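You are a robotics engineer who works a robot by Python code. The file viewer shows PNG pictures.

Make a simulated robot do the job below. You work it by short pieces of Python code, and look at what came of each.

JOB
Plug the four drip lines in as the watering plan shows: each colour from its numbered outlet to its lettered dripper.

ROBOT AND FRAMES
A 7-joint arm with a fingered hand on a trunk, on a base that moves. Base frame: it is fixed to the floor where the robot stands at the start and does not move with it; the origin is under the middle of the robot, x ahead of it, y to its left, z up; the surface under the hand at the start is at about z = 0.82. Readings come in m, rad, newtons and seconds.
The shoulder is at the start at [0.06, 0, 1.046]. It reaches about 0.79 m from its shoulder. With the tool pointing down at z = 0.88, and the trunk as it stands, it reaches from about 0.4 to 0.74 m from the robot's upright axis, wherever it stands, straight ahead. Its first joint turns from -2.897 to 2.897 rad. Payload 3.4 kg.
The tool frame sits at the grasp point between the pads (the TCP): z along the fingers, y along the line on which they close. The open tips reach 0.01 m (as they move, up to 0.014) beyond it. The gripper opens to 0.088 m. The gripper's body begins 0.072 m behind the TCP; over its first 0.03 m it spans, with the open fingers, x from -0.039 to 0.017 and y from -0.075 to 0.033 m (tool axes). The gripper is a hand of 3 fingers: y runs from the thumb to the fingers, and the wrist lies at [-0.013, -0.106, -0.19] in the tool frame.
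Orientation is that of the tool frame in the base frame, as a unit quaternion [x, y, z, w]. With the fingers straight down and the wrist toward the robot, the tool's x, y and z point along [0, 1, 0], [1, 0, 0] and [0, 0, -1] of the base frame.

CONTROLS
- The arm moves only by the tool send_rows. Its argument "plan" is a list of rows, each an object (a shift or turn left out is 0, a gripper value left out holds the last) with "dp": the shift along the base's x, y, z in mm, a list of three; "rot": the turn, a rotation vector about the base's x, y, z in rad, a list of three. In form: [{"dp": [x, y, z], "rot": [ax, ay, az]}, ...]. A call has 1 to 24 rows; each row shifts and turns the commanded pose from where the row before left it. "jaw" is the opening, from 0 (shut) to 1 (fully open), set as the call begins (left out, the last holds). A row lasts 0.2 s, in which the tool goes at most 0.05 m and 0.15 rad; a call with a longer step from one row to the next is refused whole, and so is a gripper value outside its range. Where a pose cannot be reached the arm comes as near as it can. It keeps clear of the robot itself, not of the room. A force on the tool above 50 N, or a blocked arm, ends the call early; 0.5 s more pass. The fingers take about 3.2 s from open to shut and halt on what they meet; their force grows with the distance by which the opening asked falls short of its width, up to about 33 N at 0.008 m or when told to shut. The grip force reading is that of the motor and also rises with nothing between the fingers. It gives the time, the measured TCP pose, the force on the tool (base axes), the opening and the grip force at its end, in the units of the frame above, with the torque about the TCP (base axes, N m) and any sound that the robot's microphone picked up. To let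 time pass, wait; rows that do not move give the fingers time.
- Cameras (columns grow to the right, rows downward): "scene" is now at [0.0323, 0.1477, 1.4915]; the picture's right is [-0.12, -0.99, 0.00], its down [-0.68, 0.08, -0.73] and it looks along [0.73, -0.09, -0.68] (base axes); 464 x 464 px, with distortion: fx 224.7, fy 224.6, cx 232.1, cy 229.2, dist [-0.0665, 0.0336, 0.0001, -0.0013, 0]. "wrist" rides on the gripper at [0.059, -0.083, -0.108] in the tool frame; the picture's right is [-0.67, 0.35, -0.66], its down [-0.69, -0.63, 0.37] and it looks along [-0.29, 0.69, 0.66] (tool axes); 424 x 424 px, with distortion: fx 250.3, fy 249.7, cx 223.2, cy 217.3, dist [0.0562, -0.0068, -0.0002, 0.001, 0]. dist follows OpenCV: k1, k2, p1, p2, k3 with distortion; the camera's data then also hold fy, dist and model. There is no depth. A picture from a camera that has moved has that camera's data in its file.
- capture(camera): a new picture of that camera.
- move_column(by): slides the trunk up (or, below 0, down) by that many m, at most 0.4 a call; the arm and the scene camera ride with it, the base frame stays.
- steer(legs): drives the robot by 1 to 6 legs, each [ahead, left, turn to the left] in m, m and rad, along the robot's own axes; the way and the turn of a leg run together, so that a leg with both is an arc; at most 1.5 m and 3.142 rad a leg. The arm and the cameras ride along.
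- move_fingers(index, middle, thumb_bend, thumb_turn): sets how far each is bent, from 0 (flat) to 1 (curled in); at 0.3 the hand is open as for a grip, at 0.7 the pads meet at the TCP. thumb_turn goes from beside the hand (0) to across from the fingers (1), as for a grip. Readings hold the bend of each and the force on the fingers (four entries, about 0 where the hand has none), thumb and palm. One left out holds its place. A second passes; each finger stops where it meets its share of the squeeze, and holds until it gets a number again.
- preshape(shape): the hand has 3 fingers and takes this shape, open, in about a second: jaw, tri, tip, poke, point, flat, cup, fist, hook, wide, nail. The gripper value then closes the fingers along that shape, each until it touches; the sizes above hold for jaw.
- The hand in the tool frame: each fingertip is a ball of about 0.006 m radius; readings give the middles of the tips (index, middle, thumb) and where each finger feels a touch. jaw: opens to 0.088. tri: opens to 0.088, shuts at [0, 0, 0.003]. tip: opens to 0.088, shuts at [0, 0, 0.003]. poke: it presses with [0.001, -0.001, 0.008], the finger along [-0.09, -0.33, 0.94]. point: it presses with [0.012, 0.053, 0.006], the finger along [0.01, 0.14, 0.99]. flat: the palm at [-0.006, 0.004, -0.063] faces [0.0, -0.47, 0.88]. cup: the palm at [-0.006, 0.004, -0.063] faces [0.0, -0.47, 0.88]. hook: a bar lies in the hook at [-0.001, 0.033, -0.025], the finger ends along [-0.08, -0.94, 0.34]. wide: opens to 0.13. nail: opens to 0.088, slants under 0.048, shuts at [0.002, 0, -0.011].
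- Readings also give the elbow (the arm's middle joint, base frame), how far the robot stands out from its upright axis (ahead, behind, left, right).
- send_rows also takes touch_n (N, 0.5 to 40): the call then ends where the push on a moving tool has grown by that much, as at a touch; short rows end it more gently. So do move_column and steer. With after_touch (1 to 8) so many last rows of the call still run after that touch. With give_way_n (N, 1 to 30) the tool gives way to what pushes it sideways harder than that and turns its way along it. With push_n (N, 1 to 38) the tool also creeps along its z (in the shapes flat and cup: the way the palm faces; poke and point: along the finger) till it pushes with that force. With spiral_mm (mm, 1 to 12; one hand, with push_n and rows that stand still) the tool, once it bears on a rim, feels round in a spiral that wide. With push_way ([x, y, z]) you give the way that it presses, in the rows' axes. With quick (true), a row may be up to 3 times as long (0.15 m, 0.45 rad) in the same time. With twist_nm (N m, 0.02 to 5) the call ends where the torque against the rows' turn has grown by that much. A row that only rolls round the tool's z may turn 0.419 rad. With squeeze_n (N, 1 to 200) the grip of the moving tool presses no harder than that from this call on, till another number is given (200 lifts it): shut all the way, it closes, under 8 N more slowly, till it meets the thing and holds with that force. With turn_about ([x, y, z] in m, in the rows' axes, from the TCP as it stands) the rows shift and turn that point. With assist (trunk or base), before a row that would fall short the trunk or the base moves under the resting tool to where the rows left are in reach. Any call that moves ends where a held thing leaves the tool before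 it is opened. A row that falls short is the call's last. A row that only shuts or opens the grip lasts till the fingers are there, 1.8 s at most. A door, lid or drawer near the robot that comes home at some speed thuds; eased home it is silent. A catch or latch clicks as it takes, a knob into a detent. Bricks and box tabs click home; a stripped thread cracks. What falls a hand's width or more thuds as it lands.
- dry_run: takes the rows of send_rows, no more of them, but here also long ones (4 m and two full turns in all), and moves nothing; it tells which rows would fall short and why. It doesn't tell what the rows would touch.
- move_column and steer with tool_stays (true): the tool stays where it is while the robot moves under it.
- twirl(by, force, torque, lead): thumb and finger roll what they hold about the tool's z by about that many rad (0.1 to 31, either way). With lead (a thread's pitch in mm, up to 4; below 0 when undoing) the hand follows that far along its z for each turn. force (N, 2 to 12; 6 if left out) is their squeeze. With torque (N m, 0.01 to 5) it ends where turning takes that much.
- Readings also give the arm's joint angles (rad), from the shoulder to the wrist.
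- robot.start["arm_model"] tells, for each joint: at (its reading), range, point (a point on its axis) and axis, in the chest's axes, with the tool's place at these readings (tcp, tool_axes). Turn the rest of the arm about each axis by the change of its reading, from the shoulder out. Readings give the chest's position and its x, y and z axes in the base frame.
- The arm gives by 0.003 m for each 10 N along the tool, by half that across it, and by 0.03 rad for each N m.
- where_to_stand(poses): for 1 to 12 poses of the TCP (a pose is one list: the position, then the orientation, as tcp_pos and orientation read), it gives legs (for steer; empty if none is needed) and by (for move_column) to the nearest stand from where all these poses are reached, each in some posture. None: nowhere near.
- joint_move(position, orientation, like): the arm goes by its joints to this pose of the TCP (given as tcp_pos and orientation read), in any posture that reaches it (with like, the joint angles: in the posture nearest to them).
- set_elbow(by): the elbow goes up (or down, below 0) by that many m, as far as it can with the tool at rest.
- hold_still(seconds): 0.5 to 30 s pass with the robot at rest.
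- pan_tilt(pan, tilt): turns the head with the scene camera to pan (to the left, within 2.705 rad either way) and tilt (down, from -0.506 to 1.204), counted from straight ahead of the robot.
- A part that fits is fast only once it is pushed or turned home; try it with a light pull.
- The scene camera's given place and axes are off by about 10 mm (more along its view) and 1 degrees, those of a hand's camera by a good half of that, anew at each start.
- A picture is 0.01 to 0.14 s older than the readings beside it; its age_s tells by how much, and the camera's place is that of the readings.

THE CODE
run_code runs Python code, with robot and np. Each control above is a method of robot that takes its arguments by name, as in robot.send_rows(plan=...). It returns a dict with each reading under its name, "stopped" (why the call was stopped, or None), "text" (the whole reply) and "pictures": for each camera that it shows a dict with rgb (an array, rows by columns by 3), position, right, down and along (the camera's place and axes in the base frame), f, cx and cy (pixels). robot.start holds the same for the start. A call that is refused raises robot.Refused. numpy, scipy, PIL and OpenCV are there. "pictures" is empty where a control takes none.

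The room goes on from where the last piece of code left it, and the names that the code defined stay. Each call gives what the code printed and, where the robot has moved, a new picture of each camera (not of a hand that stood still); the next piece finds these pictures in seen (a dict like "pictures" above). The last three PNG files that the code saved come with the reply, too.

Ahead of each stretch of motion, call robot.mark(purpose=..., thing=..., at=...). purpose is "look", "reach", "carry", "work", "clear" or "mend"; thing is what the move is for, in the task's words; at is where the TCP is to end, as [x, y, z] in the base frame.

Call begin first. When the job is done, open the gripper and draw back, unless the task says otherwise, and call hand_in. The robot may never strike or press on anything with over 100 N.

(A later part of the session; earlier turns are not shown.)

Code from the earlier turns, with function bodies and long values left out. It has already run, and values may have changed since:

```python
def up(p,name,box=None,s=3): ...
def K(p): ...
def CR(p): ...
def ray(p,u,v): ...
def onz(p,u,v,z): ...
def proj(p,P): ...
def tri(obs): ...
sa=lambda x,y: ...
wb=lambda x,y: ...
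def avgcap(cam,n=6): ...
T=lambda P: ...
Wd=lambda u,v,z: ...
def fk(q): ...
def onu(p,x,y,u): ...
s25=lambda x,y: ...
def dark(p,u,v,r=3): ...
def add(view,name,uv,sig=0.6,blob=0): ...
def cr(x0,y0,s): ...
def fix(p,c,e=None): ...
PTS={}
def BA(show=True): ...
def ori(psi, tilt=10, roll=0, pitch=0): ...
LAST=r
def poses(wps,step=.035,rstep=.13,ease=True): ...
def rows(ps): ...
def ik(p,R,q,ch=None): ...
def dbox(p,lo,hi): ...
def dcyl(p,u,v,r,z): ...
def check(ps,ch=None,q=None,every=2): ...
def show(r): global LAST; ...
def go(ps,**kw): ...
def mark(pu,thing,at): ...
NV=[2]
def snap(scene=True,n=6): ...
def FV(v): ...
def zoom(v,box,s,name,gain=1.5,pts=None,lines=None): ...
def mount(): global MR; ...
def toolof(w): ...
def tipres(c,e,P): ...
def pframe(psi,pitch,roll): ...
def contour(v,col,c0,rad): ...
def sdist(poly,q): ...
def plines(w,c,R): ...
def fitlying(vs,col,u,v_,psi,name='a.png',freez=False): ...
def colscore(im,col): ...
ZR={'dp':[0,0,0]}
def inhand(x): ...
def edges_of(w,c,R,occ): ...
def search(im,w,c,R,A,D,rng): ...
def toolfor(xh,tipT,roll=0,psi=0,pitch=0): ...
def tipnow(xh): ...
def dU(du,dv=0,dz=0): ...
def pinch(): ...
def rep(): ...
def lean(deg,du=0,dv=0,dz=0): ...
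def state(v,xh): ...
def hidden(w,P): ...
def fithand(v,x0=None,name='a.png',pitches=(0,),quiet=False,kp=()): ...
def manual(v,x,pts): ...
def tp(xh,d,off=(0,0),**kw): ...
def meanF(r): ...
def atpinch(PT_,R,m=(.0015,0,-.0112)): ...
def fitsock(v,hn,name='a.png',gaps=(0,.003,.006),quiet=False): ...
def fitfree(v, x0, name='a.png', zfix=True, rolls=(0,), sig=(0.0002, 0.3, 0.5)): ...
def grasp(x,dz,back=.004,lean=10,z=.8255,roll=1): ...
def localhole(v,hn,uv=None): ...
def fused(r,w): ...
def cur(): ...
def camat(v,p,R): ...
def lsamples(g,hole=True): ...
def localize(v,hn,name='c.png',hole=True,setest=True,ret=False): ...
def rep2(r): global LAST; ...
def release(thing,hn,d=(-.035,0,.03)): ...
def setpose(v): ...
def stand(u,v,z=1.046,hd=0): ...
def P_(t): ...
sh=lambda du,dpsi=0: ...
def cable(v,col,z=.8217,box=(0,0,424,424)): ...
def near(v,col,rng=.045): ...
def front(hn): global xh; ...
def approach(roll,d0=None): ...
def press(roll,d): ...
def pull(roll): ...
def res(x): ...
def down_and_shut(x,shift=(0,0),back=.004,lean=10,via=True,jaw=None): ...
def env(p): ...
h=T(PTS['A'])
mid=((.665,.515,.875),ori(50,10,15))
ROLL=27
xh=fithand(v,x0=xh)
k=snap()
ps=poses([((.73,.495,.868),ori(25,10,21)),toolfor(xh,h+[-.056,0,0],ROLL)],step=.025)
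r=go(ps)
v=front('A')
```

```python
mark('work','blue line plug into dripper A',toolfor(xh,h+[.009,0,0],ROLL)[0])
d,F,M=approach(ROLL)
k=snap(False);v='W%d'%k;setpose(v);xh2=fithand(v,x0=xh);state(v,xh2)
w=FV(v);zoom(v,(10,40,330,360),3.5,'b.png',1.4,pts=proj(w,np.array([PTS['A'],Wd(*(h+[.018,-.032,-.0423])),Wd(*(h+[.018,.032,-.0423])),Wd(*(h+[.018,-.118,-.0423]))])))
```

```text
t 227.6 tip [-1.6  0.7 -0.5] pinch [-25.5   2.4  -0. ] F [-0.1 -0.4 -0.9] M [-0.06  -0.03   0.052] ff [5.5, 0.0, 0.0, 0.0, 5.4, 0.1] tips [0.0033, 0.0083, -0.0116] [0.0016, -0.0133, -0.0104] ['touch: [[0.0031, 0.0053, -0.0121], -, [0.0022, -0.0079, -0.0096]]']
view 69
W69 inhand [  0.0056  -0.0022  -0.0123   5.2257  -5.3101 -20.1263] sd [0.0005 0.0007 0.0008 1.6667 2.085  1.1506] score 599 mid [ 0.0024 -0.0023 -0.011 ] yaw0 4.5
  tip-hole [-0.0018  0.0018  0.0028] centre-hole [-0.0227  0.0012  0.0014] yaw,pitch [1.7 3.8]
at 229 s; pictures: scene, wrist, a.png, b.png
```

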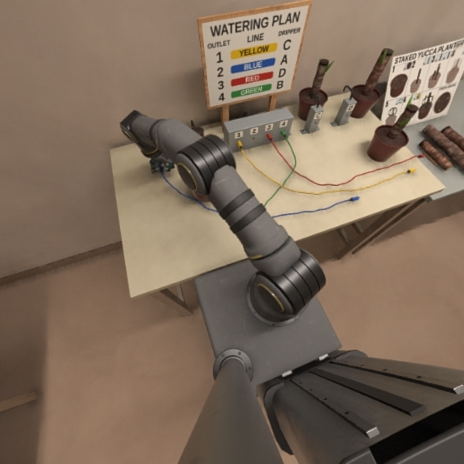

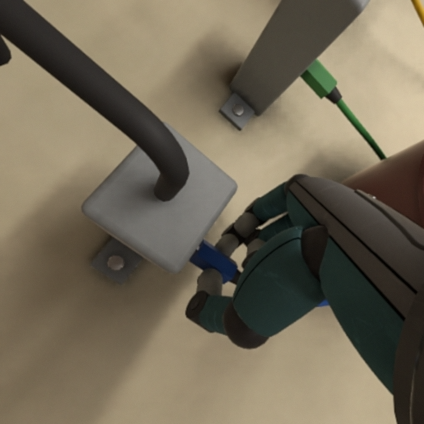

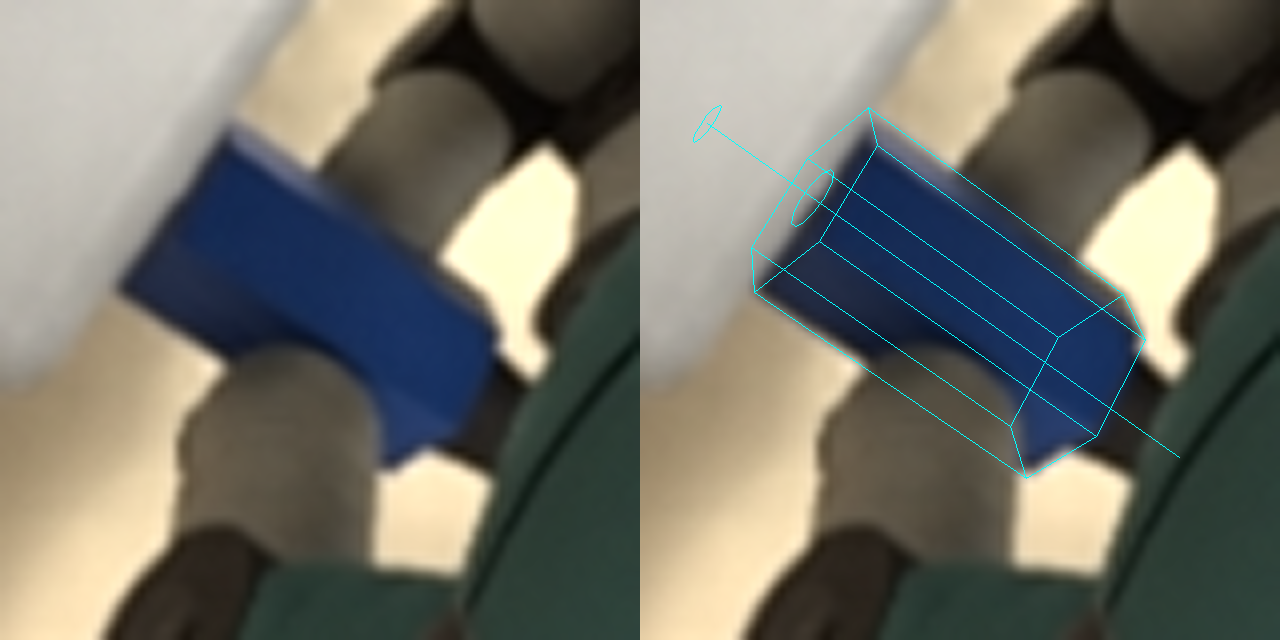

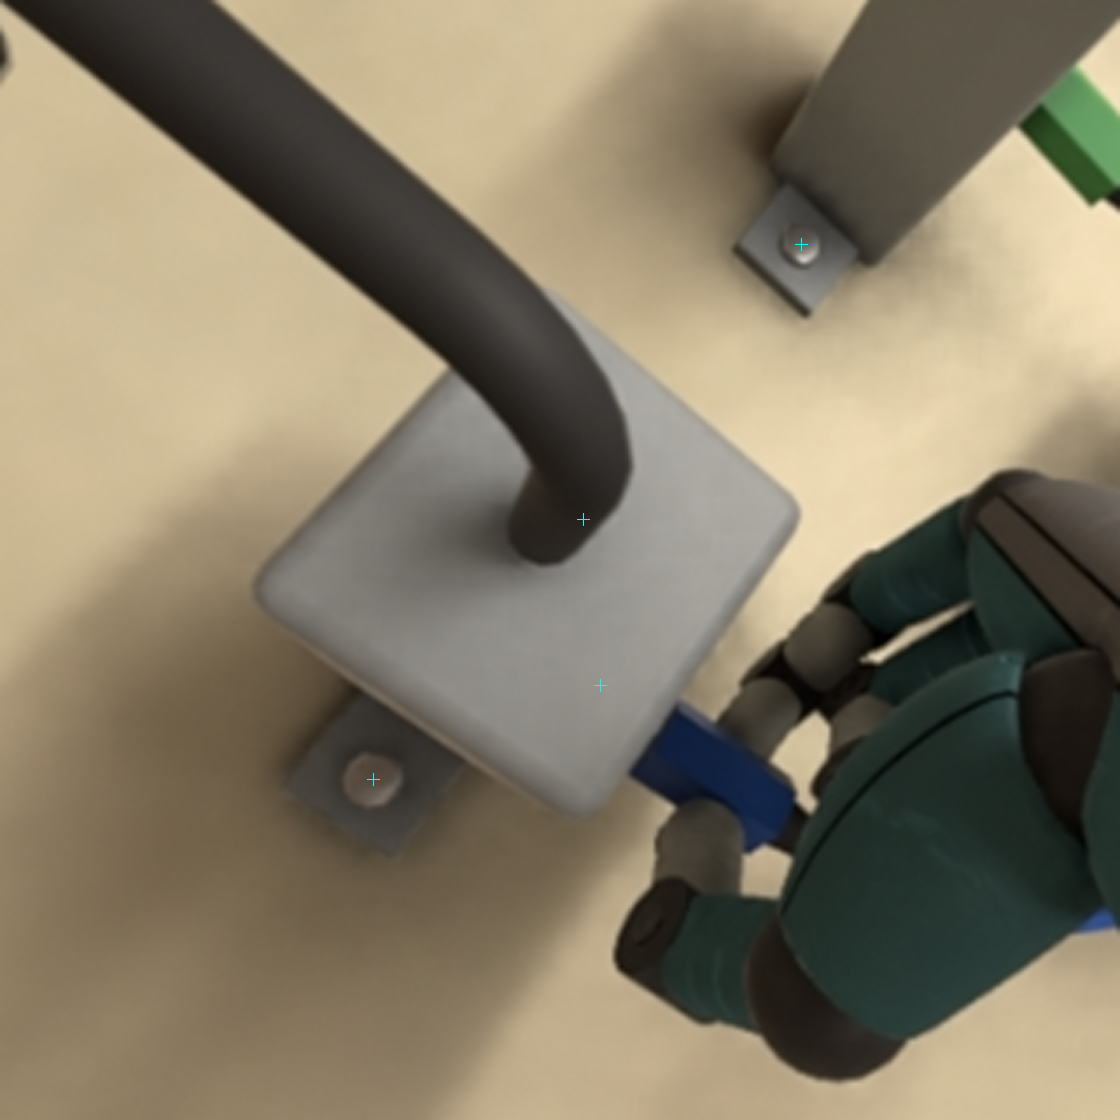

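```python
ok=press(ROLL,np.array([d[0],.0015,0]));print(ok)
if ok: F=pull(ROLL)
k=snap(False);v='W%d'%k;setpose(v);zoom(v,(130,170,290,330),6,'b.png',1.6)
```

```text
t 234.6 tip [ 0.7 -1.5 -0. ] pinch [-22.9  -0.7   0.2] F [-1.8  0.1  0. ] M [0.015 0.048 0.013] ff [7.7, 0.0, 0.0, 0.0, 7.8, 0.0] tips [0.0033, 0.0083, -0.0116] [0.0021, -0.0116, -0.0107] ['touch: [[0.003, 0.0048, -0.012], -, [0.0023, -0.0075, -0.011]]']
t 235.9 tip [ 4.4  1.  -0.1] pinch [-19.7   1.1   0.4] F [-6.9 -0.6 -0.7] M [-0.034 -0.049  0.034] ff [12.3, 0.1, 0.1, 0.1, 11.0, 0.1] tips [0.0033, 0.0083, -0.0116] [0.0013, -0.0104, -0.0118] ['touch: [[0.0036, 0.0064, -0.0107], -, [0.002, -0.0068, -0.0113]]']
t 237.0 tip [ 7.8  1.2 -1. ] pinch [-16.3   1.2  -0.5] F [-11.9  -1.   -0.1] M [-0.003  0.054  0.019] ff [11.8, 0.0, 0.0, 0.0, 11.9, 0.1] tips [0.0033, 0.0083, -0.0116] [0.0013, -0.0104, -0.0118] ['touch: [[0.0022, 0.0058, -0.0114], -, [0.001, -0.0069, -0.0112]]']
t 238.2 tip [12.1  0.3  0.6] pinch [-12.2   0.6   0.3] F [-10.   -0.4  -0.6] M [0.013 0.008 0.014] ff [11.8, 0.0, 0.0, 0.1, 11.9, 0.1] tips [0.0038, 0.0086, -0.0102] [0.0002, -0.0103, -0.0117] ['touch: [[0.0011, 0.0053, -0.0111], -, [0.0002, -0.0071, -0.011]]', 'heard: snap']
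True
t 239.5 tip [8.4 0.3 0.4] pinch [-15.3   0.8   0.5] F [ 2.7  1.4 -0.1] M [ 0.011 -0.05   0.05 ] ff [11.0, 0.0, 0.0, 0.0, 12.4, 0.1] tips [0.0031, 0.0087, -0.0108] [0.0021, -0.0114, -0.0116] ['touch: [[0.0027, 0.005, -0.0106], -, [0.0036, -0.0078, -0.0107]]']
view 70
at 240 s; pictures: scene, wrist, b.png
```

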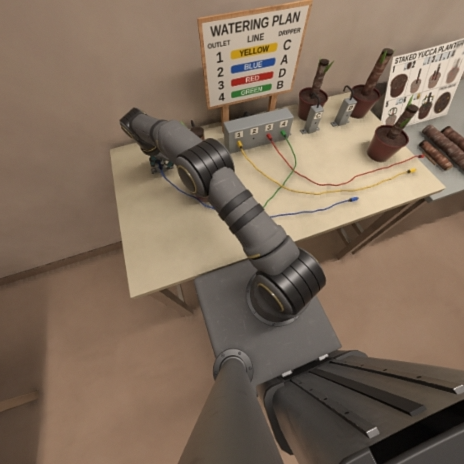

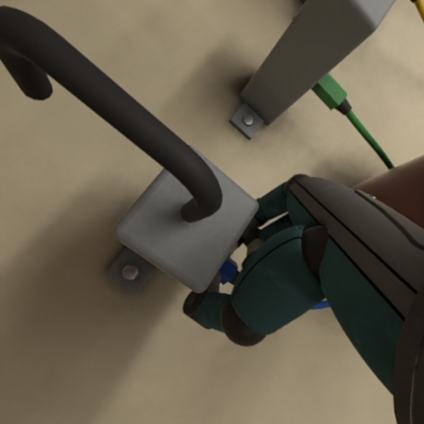

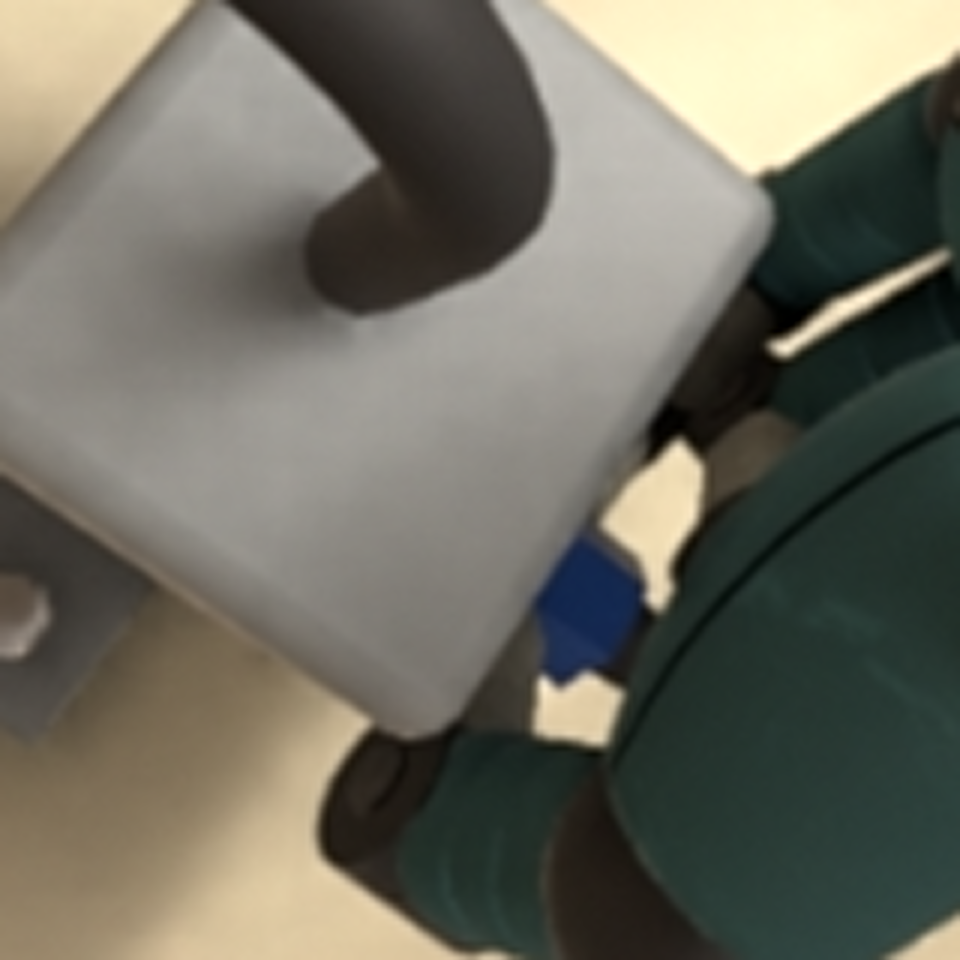

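```python
p,R=cur();up_=-T(R[:,2]);d=np.array([-.08,.012,.04])
check(poses([(tuple(T(p)+up_*.018+[-.004,0,0]),R),(tuple(T(p)+d),R)],step=.02),every=1)
x=release('blue line plug in dripper A','A',d)
k=NV[0];zoom('S%d'%k,(90,60,464,320),3.2,'b.png',1.2);
print(T(onz(FV('S%d'%k),353.5,200,.8255)))
```

```text
0 [0.854 0.463 0.865] [-0.35  1.02  0.06  0.9  -0.27  1.22  2.15] err 0.000 clr 0.010 ('fing', 'A')
1 [0.845 0.459 0.878] [-0.35  0.94  0.06  0.99 -0.27  1.2   2.15] err 0.000 clr 0.019 ('fing', 'A')
2 [0.83  0.46  0.887] [-0.36  0.86  0.06  1.1  -0.27  1.18  2.17] err 0.000 clr 0.032 ('fing', 'A')
3 [0.815 0.463 0.893] [-0.37  0.8   0.06  1.2  -0.27  1.15  2.2 ] err 0.000 clr 0.046 ('fing', 'A')
4 [0.799 0.469 0.897] [-0.39  0.74  0.06  1.28 -0.27  1.13  2.23] err 0.000 clr 0.041 ('fing', 'pot0')
5 [0.783 0.475 0.898] [-0.41  0.69  0.06  1.36 -0.27  1.11  2.26] err 0.000 clr 0.040 ('fing', 'pot0')
6 [0.776 0.479 0.898] [-0.42  0.67  0.07  1.39 -0.27  1.1   2.28] err 0.000 clr 0.041 ('fing', 'pot0')
t 240.8 stop None | T [0.8533 0.4669 0.8576] x [ 0.9894 -0.094   0.1102] z [ 0.1409  0.4466 -0.8836] F [ 0.2 -0.7  0.2] w 0.0262 g 0.1 [0.1, 0.0, 0.0, 0.0, 0.1, 0.0]
  q [-0.358, 1.045, 0.058, 0.876, -0.267, 1.215, 2.157] chest [0.2523 0.2713 1.0452] elbow [0.5383 0.3626 1.1465] tips [[0.0017, 0.0181, -0.0107], [-0.0068, -0.0032, -0.0411], [0.0024, -0.0191, -0.012]]
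  > joints allow a turn about the tool's z of: [0.175, -3.491]
t 242.7 stop None | T [0.7754 0.479  0.9006] x [ 0.9891 -0.0964  0.1117] z [ 0.1433  0.4462 -0.8834] F [-0.5  0.6 -0.5] w 0.0261 g 0.1 [0.0, 0.0, 0.0, 0.0, 0.0, 0.0]
  q [-0.4, 0.674, 0.101, 1.382, -0.297, 1.105, 2.295] chest [0.2528 0.2712 1.0462] elbow [0.4857 0.3478 1.228 ] tips [[0.0017, 0.0181, -0.0107], [-0.0081, -0.0042, -0.0399], [0.0024, -0.0191, -0.012]]
  > joints allow a turn about the tool's z of: [1.222, -1.222]
view 71
W71 A corr mm [-0.   1.  -0.2] rot [-0.0001  0.0001  0.0003] rms px 0.06 sd [0.16 0.14 0.42]
W71 A gap,dv,dz mm [0.  0.  0.1] yaw pitch roll [0.9 6.6 3.6] score 1348
[ 0.5172 -0.1358  0.8255]
at 243 s; pictures: scene, wrist, c.png, b.png
```

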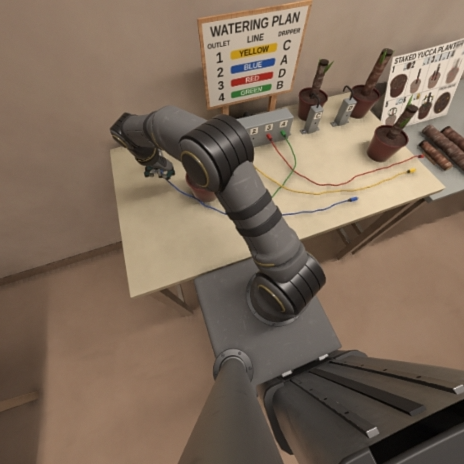

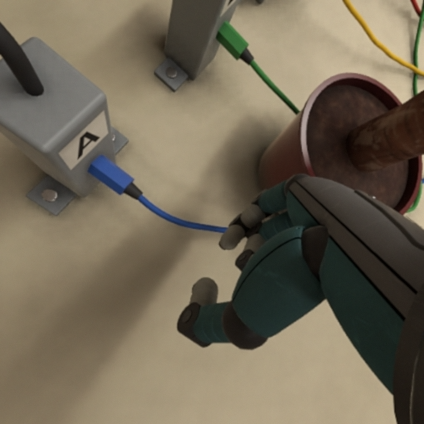

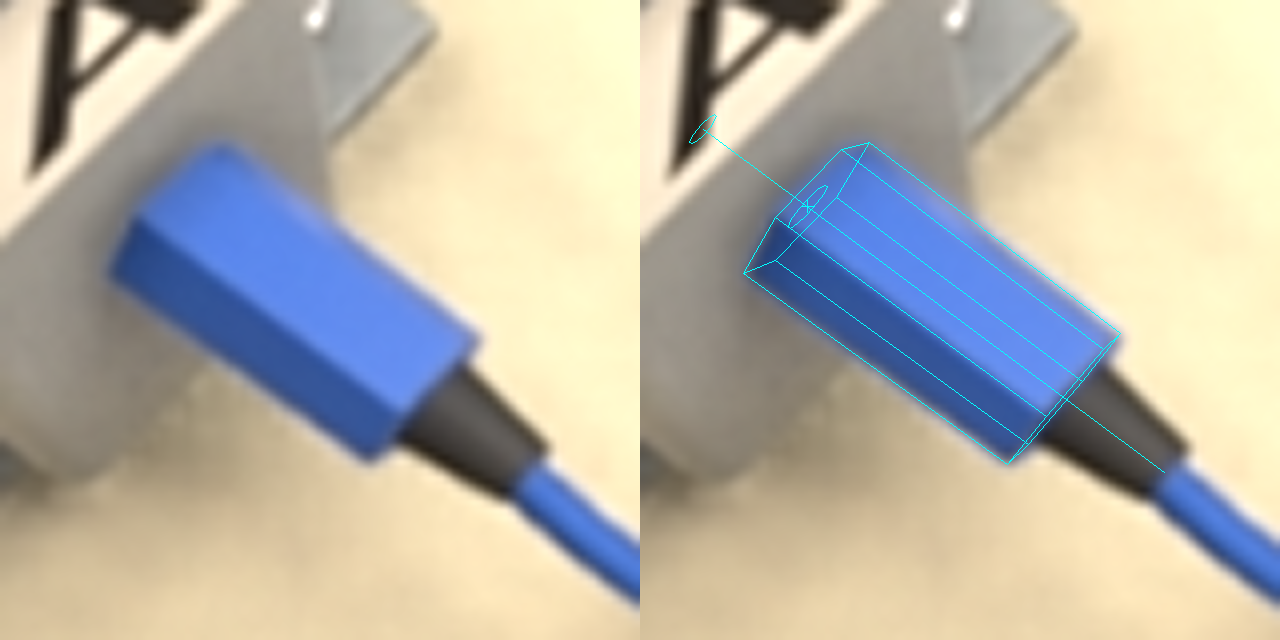

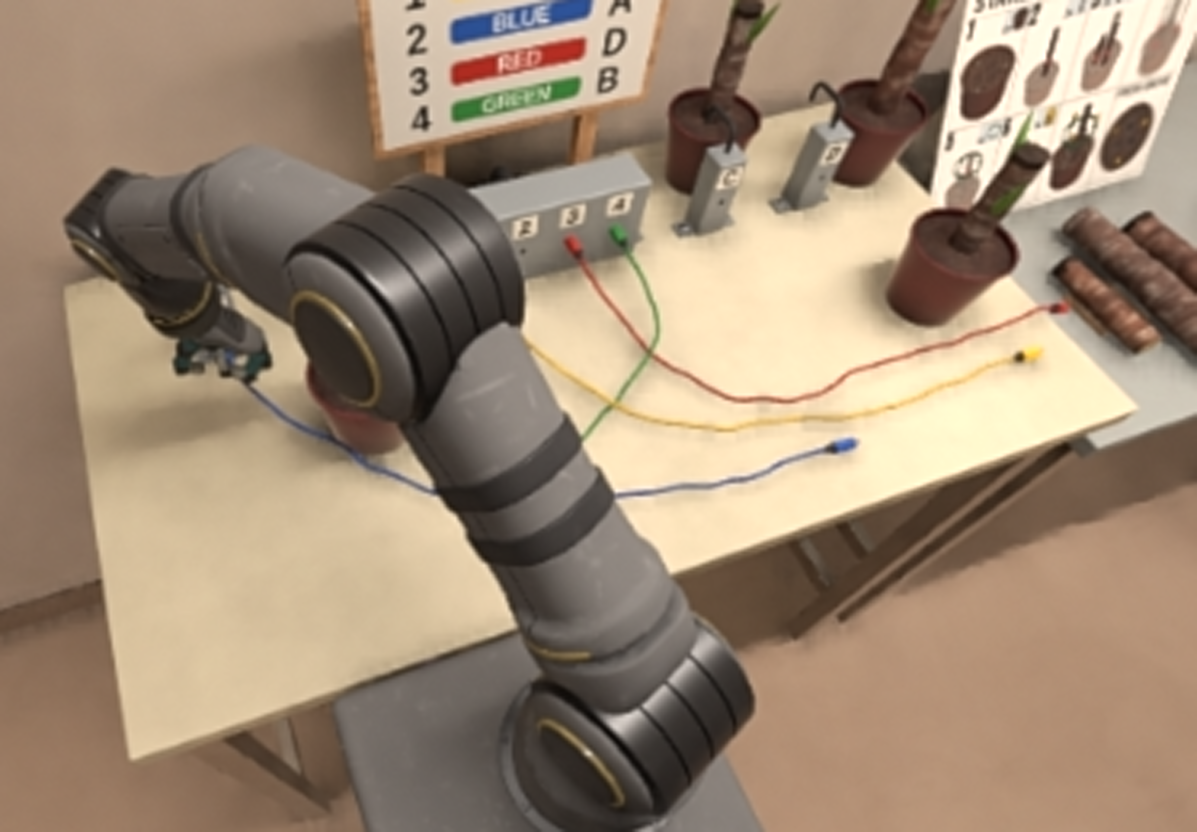

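```python
zoom('S71',(330,180,380,220),18,'a.png',1.2)
xb=np.array([.5185,-.135,.8255,-92.])
t=grasp(xb,.035,back=.012)
ps=poses([((.68,.49,.915),ori(-8,8,26)),((.59,.45,.93),ori(-25,8,25)),((.56,.33,.935),ori(-50,8,22)),((.545,.12,.92),ori(-72,10,12)),t],step=.042)
q=check(ps,every=1);print(robot.dry_run(plan=rows(ps)[:24])['text'],len(ps))
h=T(PTS['h2'])
for ro in(10,20,27):check([tp(xh,d,roll=ro) for d in (-.2,-.052,.012)],every=1,q=q)
```

```text
0 [0.758 0.484 0.903] [-0.43  0.62  0.1   1.46 -0.3   1.09  2.35] err 0.000 clr 0.042 ('fing', 'pot0')
1 [0.718 0.489 0.909] [-0.48  0.5   0.1   1.63 -0.3   1.07  2.47] err 0.000 clr 0.048 ('fing', 'pot0')
2 [0.678 0.49  0.915] [-0.53  0.38  0.11  1.78 -0.3   1.05  2.59] err 0.000 clr 0.063 ('fing', 'pot0')
3 [0.639 0.481 0.922] [-0.58  0.27  0.11  1.92 -0.27  1.07  2.73] err 0.000 clr 0.082 ('fing', 'pot0')
4 [0.603 0.463 0.928] [-0.6   0.14  0.11  2.07 -0.24  1.08  2.85] err 0.000 clr 0.101 ('fing', 'pot0')
5 [0.584 0.439 0.931] [-0.59  0.06  0.1   2.16 -0.21  1.1   2.94] err 0.000 clr 0.100 ('cam', 'cane0')
6 [0.573 0.407 0.933] [-0.56 -0.01  0.07  2.23 -0.2   1.12  3.  ] err 0.000 clr 0.081 ('cam', 'cane0')
7 [0.566 0.37  0.934] [-0.47 -0.08  0.06  2.31 -0.19  1.13  3.  ] err 0.003 clr 0.067 ('cam', 'leaf2')
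8 [0.56  0.331 0.935] [-0.33 -0.14  0.09  2.36 -0.19  1.15  3.  ] err 0.004 clr 0.057 ('cam', 'leaf2')
9 [0.556 0.291 0.934] [-0.26 -0.16  0.02  2.39 -0.22  1.17  2.98] err 0.000 clr 0.064 ('cam', 'leaf2')
10 [0.553 0.25  0.932] [-0.19 -0.15 -0.05  2.4  -0.27  1.18  2.94] err 0.000 clr 0.086 ('cam', 'leaf2')
11 [0.551 0.21  0.929] [-0.12 -0.12 -0.12  2.39 -0.31  1.17  2.9 ] err 0.000 clr 0.094 ('wr', 'leaf2')
12 [0.549 0.169 0.925] [-0.05 -0.07 -0.2   2.35 -0.36  1.17  2.86] err 0.000 clr 0.101 ('wr', 'leaf2')
13 [0.546 0.129 0.921] [ 0.01  0.   -0.26  2.3  -0.39  1.16  2.83] err 0.000 clr 0.117 ('wr', 'leaf2')
14 [0.542 0.089 0.916] [ 0.08  0.09 -0.33  2.23 -0.4   1.14  2.76] err 0.000 clr 0.143 ('wr', 'leaf2')
15 [0.539 0.049 0.908] [ 0.15  0.21 -0.38  2.14 -0.4   1.13  2.69] err 0.000 clr 0.174 ('wr', 'leaf2')
16 [0.535 0.01  0.897] [ 0.22  0.33 -0.42  2.03 -0.37  1.12  2.62] err 0.000 clr 0.208 ('wr', 'leaf2')
17 [ 0.53  -0.029  0.885] [ 0.3   0.47 -0.45  1.9  -0.34  1.12  2.56] err 0.000 clr 0.233 ('fore', 'leaf2')
18 [ 0.526 -0.067  0.872] [ 0.39  0.61 -0.46  1.75 -0.3   1.14  2.52] err 0.000 clr 0.203 ('cam', 'pot1')
19 [ 0.521 -0.104  0.857] [ 0.48  0.76 -0.46  1.58 -0.26  1.18  2.48] err 0.000 clr 0.161 ('cam', 'pot1')
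20 [ 0.519 -0.123  0.849] [ 0.52  0.84 -0.46  1.48 -0.25  1.21  2.47] err 0.000 clr 0.139 ('cam', 'pot1')
every row is in reach
fingertips at the last pose, as now bent (base frame): [[0.509, -0.058, 0.86], [0.528, -0.041, 0.887], [0.546, -0.054, 0.862]] 21
0 [0.647 0.103 0.857] [ 0.05  0.27 -0.28  2.24 -0.76  0.52  2.  ] err 0.000 clr 0.107 ('wr', 'leaf2')
1 [0.795 0.103 0.857] [ 0.11  0.69 -0.14  1.56 -0.52  0.77  1.81] err 0.000 clr 0.052 ('cam', 'man')
2 [0.859 0.103 0.857] [ 0.13  0.93 -0.09  1.13 -0.47  0.94  1.73] err 0.000 clr 0.000 ('fing', 'man')
0 [0.647 0.105 0.857] [ 0.29  0.27 -0.13  2.19 -0.42  0.51  1.61] err 0.000 clr 0.137 ('wr', 'leaf2')
1 [0.795 0.105 0.857] [ 0.25  0.7  -0.05  1.5  -0.33  0.79  1.6 ] err 0.000 clr 0.060 ('cam', 'man')
2 [0.859 0.105 0.857] [ 0.24  0.94 -0.02  1.07 -0.3   0.98  1.57] err 0.000 clr 0.000 ('fing', 'man')
0 [0.647 0.106 0.858] [ 0.45  0.29 -0.04  2.14 -0.2   0.55  1.36] err 0.000 clr 0.152 ('cam', 'pot0')
1 [0.795 0.106 0.858] [ 0.34  0.72  0.01  1.46 -0.19  0.83  1.46] err 0.000 clr 0.063 ('cam', 'man')
2 [0.859 0.106 0.858] [ 0.31  0.97  0.02  1.01 -0.19  1.03  1.46] err 0.000 clr 0.000 ('fing', 'man')
at 243 s; pictures: scene, wrist, a.png
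```

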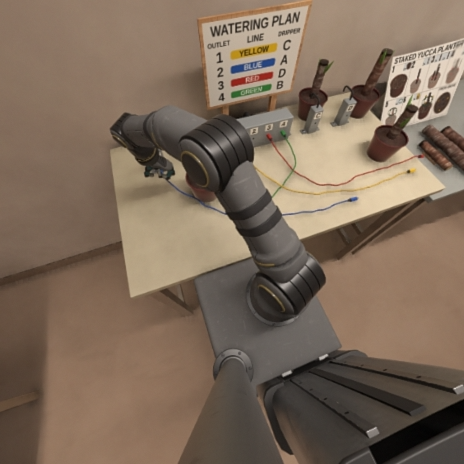

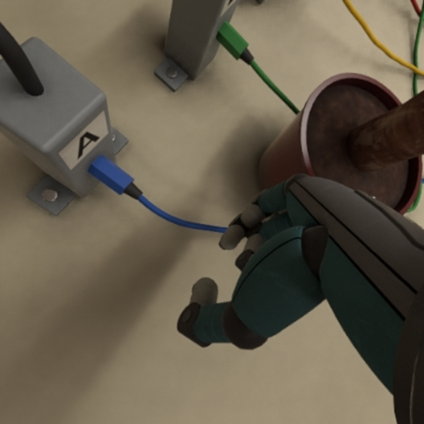

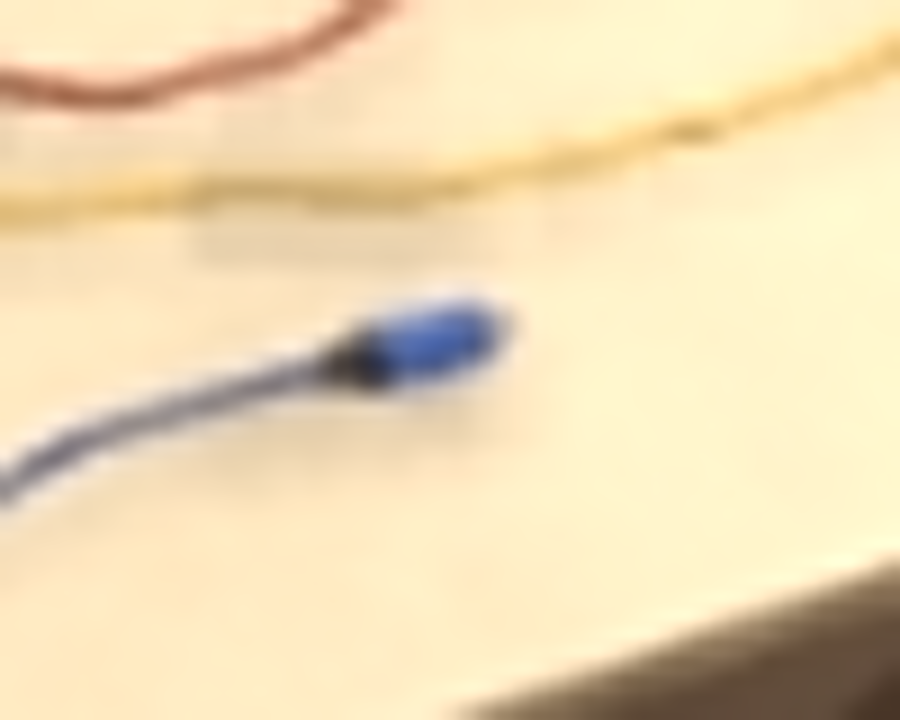

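```python
ps=poses([((.68,.49,.915),ori(-4,8,26)),((.595,.445,.93),ori(-12,8,25)),((.568,.33,.935),ori(-32,8,22)),((.55,.12,.92),ori(-63,10,12)),t],step=.042)
q=check(ps,every=2);tx=robot.dry_run(plan=rows(ps)[:24])['text'];print(tx,len(ps))
qq=LAST['joint angles'];mx=0
for p_,R_ in ps:
    qq,e,_=ik(p_,R_,qq,None);mx=max(mx,e)
assert mx<.001 and 'every row' in tx
mark('reach','blue line, right plug',grasp(xb,0)[0])
r=go(ps,jaw=.24)
k=snap();v='W%d'%k;setpose(v)
x=fitlying([v],'blue',xb[0],xb[1],xb[3],'b.png');x=fitfree(v,x,'a.png');near(v,'yellow');zoom('S%d'%k,(90,60,464,320),3.2,'c.png',1.2);
```

```text
0 [0.757 0.484 0.903] [-0.43  0.62  0.1   1.47 -0.3   1.09  2.34] err 0.000 clr 0.042 ('fing', 'pot0')
2 [0.676 0.49  0.916] [-0.52  0.37  0.12  1.8  -0.31  1.04  2.53] err 0.000 clr 0.062 ('fing', 'pot0')
4 [0.603 0.455 0.929] [-0.56  0.1   0.13  2.12 -0.27  1.03  2.67] err 0.000 clr 0.092 ('fing', 'pot0')
6 [0.576 0.381 0.934] [-0.49 -0.09  0.06  2.31 -0.25  1.07  2.75] err 0.000 clr 0.072 ('cam', 'cane0')
8 [0.564 0.299 0.935] [-0.37 -0.18 -0.05  2.41 -0.3   1.11  2.76] err 0.000 clr 0.049 ('cam', 'leaf2')
10 [0.558 0.216 0.93 ] [-0.23 -0.16 -0.19  2.42 -0.38  1.13  2.75] err 0.000 clr 0.094 ('cam', 'leaf2')
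12 [0.551 0.134 0.922] [-0.09 -0.03 -0.33  2.34 -0.45  1.11  2.73] err 0.000 clr 0.114 ('wr', 'leaf2')
14 [0.543 0.053 0.908] [ 0.05  0.18 -0.46  2.17 -0.42  1.08  2.62] err 0.000 clr 0.167 ('wr', 'leaf2')
16 [ 0.533 -0.027  0.886] [ 0.22  0.47 -0.53  1.92 -0.32  1.08  2.5 ] err 0.000 clr 0.227 ('fore', 'leaf2')
18 [ 0.522 -0.104  0.857] [ 0.42  0.78 -0.53  1.59 -0.21  1.17  2.44] err 0.000 clr 0.162 ('cam', 'pot1')
19 [ 0.519 -0.123  0.849] [ 0.48  0.86 -0.53  1.48 -0.19  1.2   2.43] err 0.000 clr 0.139 ('cam', 'pot1')
every row is in reach
fingertips at the last pose, as now bent (base frame): [[0.509, -0.058, 0.86], [0.528, -0.041, 0.887], [0.546, -0.054, 0.862]] 20
t 247.3 stop None | T [ 0.517  -0.1219  0.8479] x [-0.0319 -0.9846  0.1717] z [ 0.0162 -0.1723 -0.9849] F [-0.6  0.5  0.1] w 0.0209 g 0.0 [0.0, 0.0, 0.1, 0.0, 0.0, 0.0]
  q [0.485, 0.845, -0.517, 1.497, -0.204, 1.189, 2.433] chest [0.2534 0.2696 1.047 ] elbow [0.4944 0.1569 1.1977] tips [[0.002, 0.0153, -0.0104], [-0.008, -0.0041, -0.0399], [0.0022, -0.0176, -0.0124]]
  > joints allow a turn about the tool's z of: [1.396, -6.283]
view 72
['W72'] [  0.5249  -0.1368   0.8261 -93.7245] inl 0.97
W72 [  0.5248  -0.1369   0.826  -93.2882   0.0121   0.3518] score 1412
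W72 yellow [(-50, 765.3), (-40, -60.9), (-30, -58.9), (-20, -57.4), (-10, -55.5), (0, -53.1), (9, -50.0), (19, -46.0), (29, -42.3), (39, -40.5)]
at 247 s; pictures: scene, wrist, b.png, a.png, c.png
```

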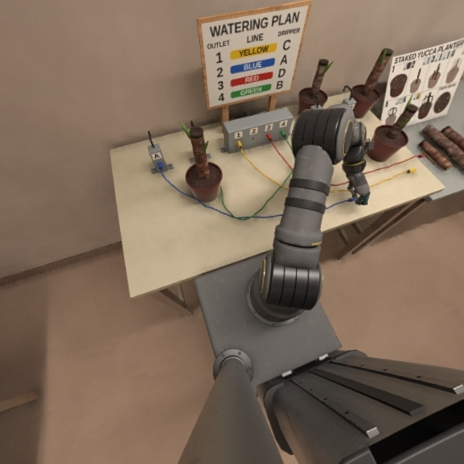

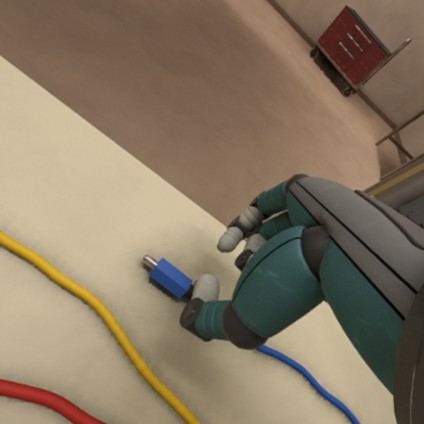

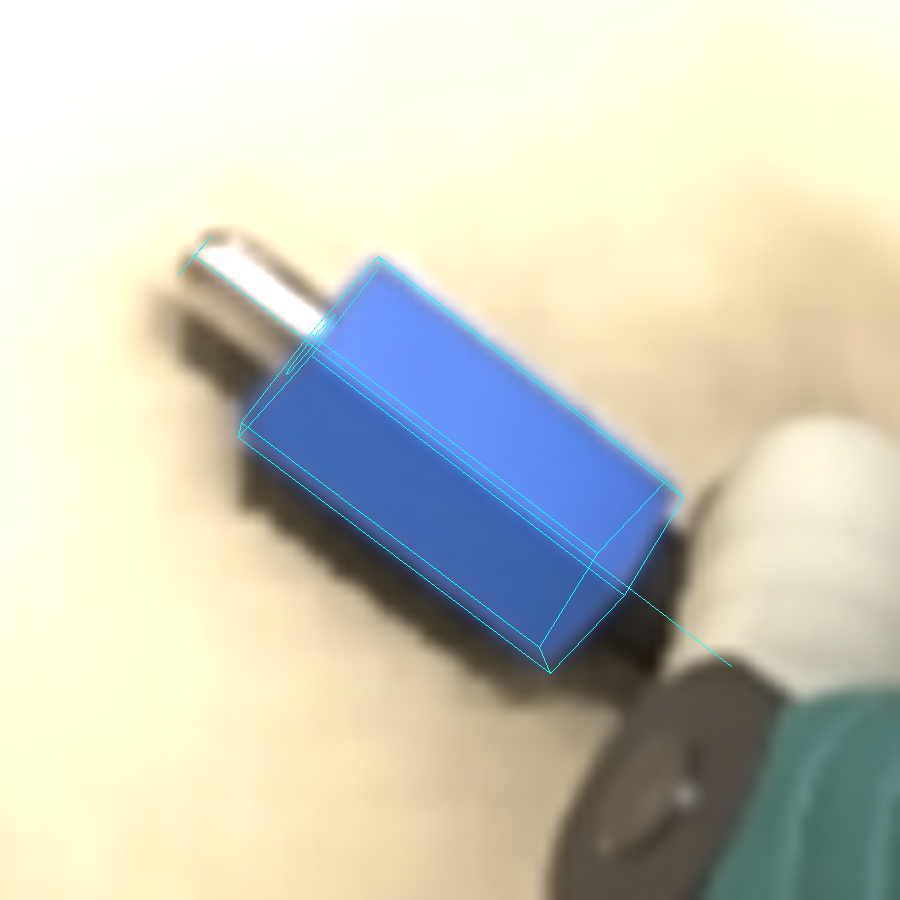

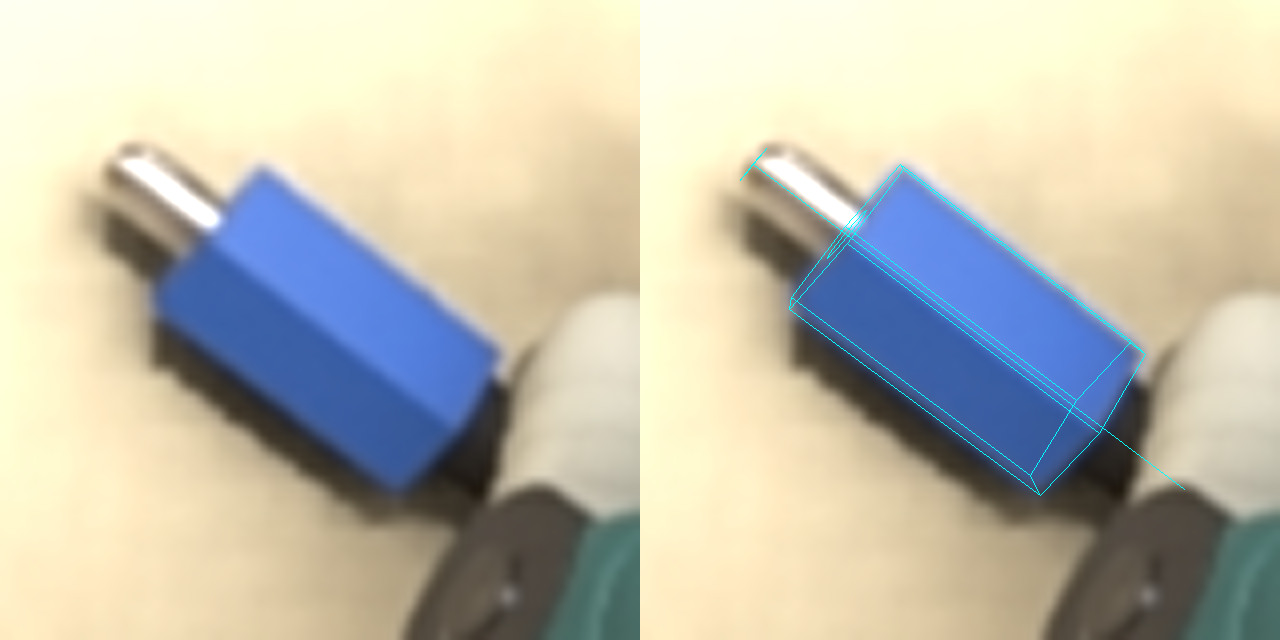

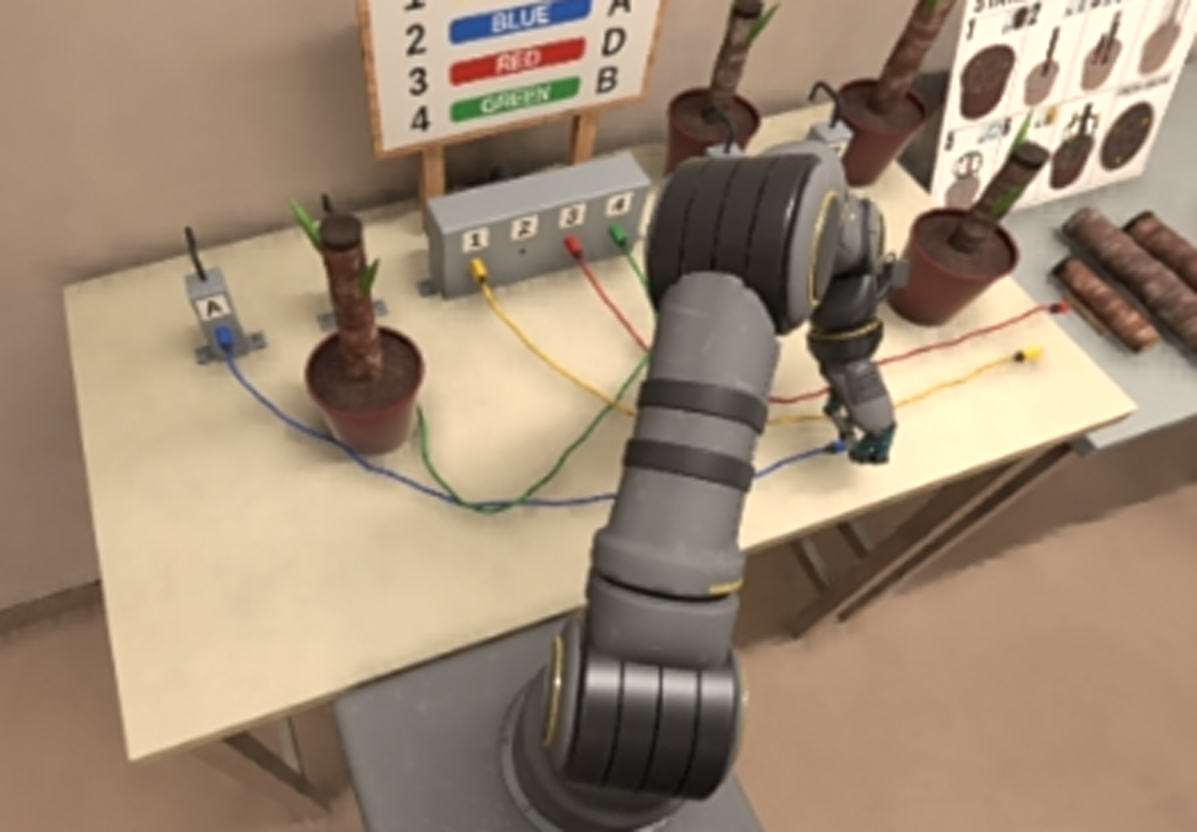

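```python
k=down_and_shut(x[:4]);v='W%d'%k;xh=fithand(v,pitches=(-10,))
w=FV('S72')
for c,pts in dict(blue=[(265,400),(320,437),(370,466),(430,492),(490,504),(560,499),(615,495),(760,475),(800,457)],green=[(420,410),(425,460),(460,500),(490,512),(530,492),(570,450),(612,405),(648,355)],yellow=[(500,310),(540,355),(612,405),(780,420),(900,405),(1000,362)]).items():
    print(c,[tuple(T(onz(w,90+a/3.2-.5,60+b/3.2-.5,.822))[:2].round(3).tolist()) for a,b in pts])
```

```text
t 248.7 stop None | T [ 0.5252 -0.133   0.8189] x [-0.0583 -0.9833  0.1726] z [ 0.0095 -0.1735 -0.9848] F [ 0.2  0.2 -0.5] w 0.0209 g 0.1 [0.0, 0.0, 0.0, 0.0, 0.1, 0.0]
  q [0.52, 0.965, -0.496, 1.389, -0.164, 1.194, 2.457] chest [0.2535 0.2695 1.047 ] elbow [0.5048 0.144  1.1721] tips [[0.002, 0.0153, -0.0104], [-0.008, -0.0041, -0.0399], [0.0022, -0.0176, -0.0124]]
  > joints allow a turn about the tool's z of: [1.222, -6.283]
t 250.5 stop None | T [ 0.5233 -0.1326  0.8153] x [-0.0554 -0.9837  0.1712] z [ 0.0085 -0.1719 -0.9851] F [-0.5  1.   1.8] w 0.0221 g 0.0 [2.0, 0.0, 0.0, 0.1, 0.1, 0.1]
  q [0.524, 0.974, -0.494, 1.384, -0.162, 1.19, 2.457] chest [0.2535 0.2696 1.047 ] elbow [0.5061 0.141  1.1683] tips [[0.0016, 0.0169, -0.0111], [-0.008, -0.0041, -0.0399], [0.0022, -0.0176, -0.0124]]
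  > mean force: [-0.22, 0.71, 2.15]
  > touch: [[0.0, 0.0149, -0.006], -, -]
  > joints allow a turn about the tool's z of: [1.222, -6.283]
pinch z 0.8266585515625511 True
t 252.5 stop None | T [ 0.5252 -0.1317  0.8146] x [-0.0555 -0.9834  0.1727] z [ 0.0098 -0.1735 -0.9848] F [-0.3 -0.9  3.6] w 0.0113 g 4.6 [4.4, 0.0, 0.0, 0.0, 5.3, 0.0]
  q [0.524, 0.976, -0.494, 1.384, -0.162, 1.189, 2.457] chest [0.2534 0.2696 1.047 ] elbow [0.5054 0.1411 1.1716] tips [[0.003, 0.0094, -0.0114], [-0.0072, -0.0024, -0.0468], [0.0018, -0.0136, -0.0129]]
  > mean force: [0.51, 0.03, 3.13]
  > touch: [[0.0024, 0.0077, -0.0111], -, [0.0013, -0.0078, -0.009]]
  > joints allow a turn about the tool's z of: [1.222, -6.283]
[ 0.5276 -0.1333  0.8266]
view 73
W73 inhand [  0.0063  -0.0017  -0.0129   0.4609 -12.5298  -9.1225] sd [0.0002 0.0003 0.0004 0.9639 1.2047 0.5616] score 1319 mid [ 0.0024 -0.0019 -0.0122] yaw0 3.0
blue [(0.798, 0.441), (0.727, 0.395), (0.672, 0.354), (0.62, 0.304), (0.585, 0.251), (0.566, 0.18), (0.551, 0.124), (0.521, -0.033), (0.527, -0.087)]
green [(0.724, 0.281), (0.66, 0.297), (0.6, 0.278), (0.577, 0.254), (0.585, 0.206), (0.619, 0.146), (0.658, 0.077), (0.71, 0.005)]
yellow [(0.834, 0.143), (0.752, 0.125), (0.658, 0.077), (0.577, -0.092), (0.549, -0.235), (0.562, -0.389)]
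at 253 s; pictures: scene, wrist, a.png
```

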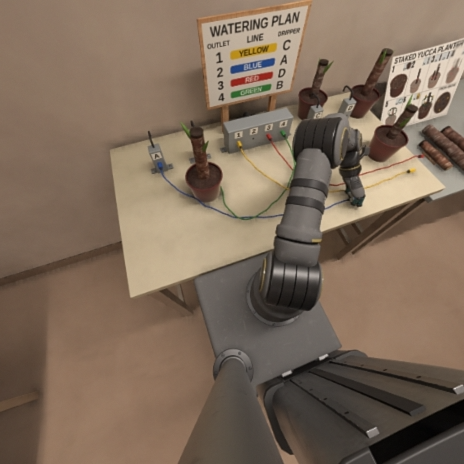

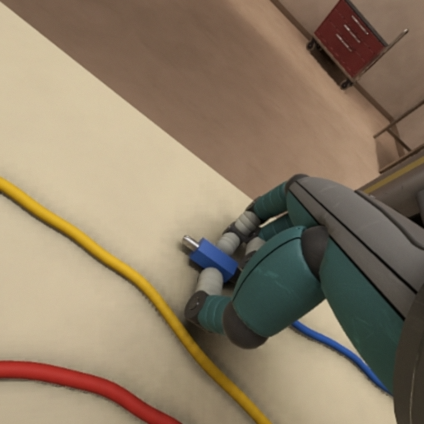

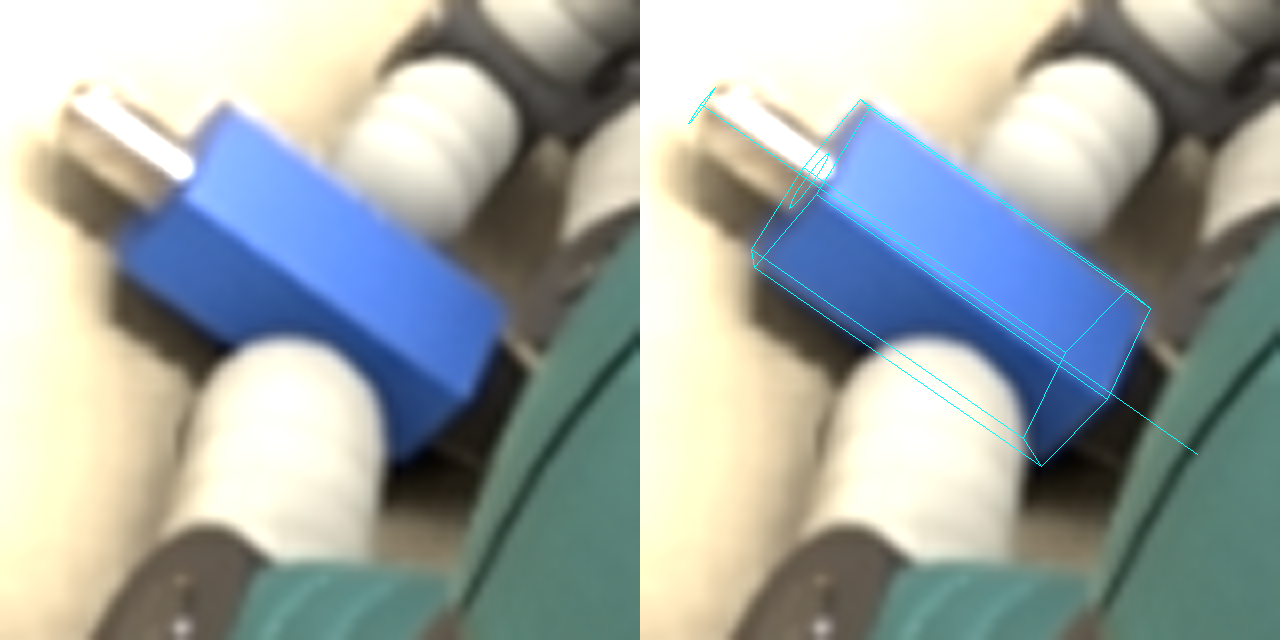

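```python
h=T(PTS['h2']);ROLL=12
xe=xh.copy();xe[2]=-.0112;xe[3]=1.5;xe[4]=-8.5
tf=toolfor(xe,h+[-.056,0,.002],ROLL)
mark('carry','blue line plug to outlet 2',tf[0])
r=show(robot.send_rows(plan=[ZR,ZR]+[{'dp':[0,0,8]}]*2,jaw=0,squeeze_n=14))
assert not r['stopped'] and r['finger forces'][0]>3
ps=poses([((.54,-.127,.86),ori(-88,10,2)),((.61,-.095,.90),ori(-65,10,5)),((.705,-.025,.915),ori(-36,10,9)),((.77,.06,.897),ori(-12,9,12)),tf],step=.03)
check(ps,every=4)
r=go(ps)
v=front('h2')
```

```text
t 253.9 stop None | T [ 0.5258 -0.132   0.8287] x [-0.0555 -0.9834  0.1727] z [ 0.0098 -0.1735 -0.9848] F [ 1.2  1.4 -0.8] w 0.0088 g 6.5 [5.6, 0.0, 0.0, 0.0, 5.6, 0.0]
  q [0.515, 0.939, -0.504, 1.393, -0.168, 1.213, 2.443] chest [0.2535 0.2695 1.047 ] elbow [0.5034 0.1452 1.1759] tips [[0.0025, 0.0085, -0.0119], [-0.0065, -0.0014, -0.0502], [0.0017, -0.0114, -0.0116]]
  > touch: [[0.0037, 0.0059, -0.0112], -, [0.0018, -0.0077, -0.0105]]
  > joints allow a turn about the tool's z of: [1.222, -6.283]
0 [ 0.531 -0.131  0.842] [ 0.5   0.9  -0.51  1.42 -0.18  1.21  2.43] err 0.000 clr 0.127 ('cam', 'pot1')
4 [ 0.608 -0.096  0.9  ] [ 0.34  0.68 -0.46  1.53 -0.32  1.11  2.22] err 0.000 clr 0.185 ('cam', 'C')
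8 [ 0.697 -0.032  0.915] [ 0.23  0.59 -0.35  1.57 -0.39  0.99  2.02] err 0.000 clr 0.140 ('cam', 'man')
12 [0.766 0.053 0.899] [ 0.16  0.59 -0.21  1.57 -0.42  0.86  1.82] err 0.000 clr 0.097 ('thumb', 'man')
15 [0.79  0.103 0.858] [ 0.11  0.67 -0.15  1.59 -0.47  0.74  1.77] err 0.000 clr 0.058 ('cam', 'man')
t 257.9 stop None | T [0.7898 0.1054 0.8587] x [ 0.9878 -0.0598  0.1435] z [ 0.1528  0.2039 -0.967 ] F [-0.7 -0.2 -0.7] w 0.0085 g 6.3 [5.0, 0.0, 0.1, 0.1, 4.9, 0.1]
  q [0.108, 0.663, -0.155, 1.593, -0.466, 0.735, 1.768] chest [0.2537 0.2699 1.0469] elbow [0.4978 0.2448 1.2303] tips [[0.0025, 0.0085, -0.0119], [-0.0065, -0.0014, -0.0502], [0.0017, -0.0114, -0.0116]]
  > touch: [[0.0024, 0.0057, -0.0125], -, [0.0012, -0.0081, -0.01]]
  > joints allow a turn about the tool's z of: [1.222, -3.316]
view 74
W74 h2 corr mm [-0.9  0.8  0.1] rot [-0.0006  0.0001 -0.0002] rms px 0.14 sd [0.14 0.16 0.29]
W74 inhand [  0.0061  -0.0011  -0.0114   2.8485  -7.712  -12.9406] sd [0.0002 0.0003 0.0004 0.5655 0.7143 1.0554] score 1064 mid [ 0.0021 -0.0012 -0.0118] yaw0 2.3
  tip-hole [-0.0571  0.0019  0.0027] centre-hole [-0.0781  0.0015  0.0022] yaw,pitch [1.  1.3]
at 259 s; pictures: scene, wrist, c.png, a.png, b.png
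```

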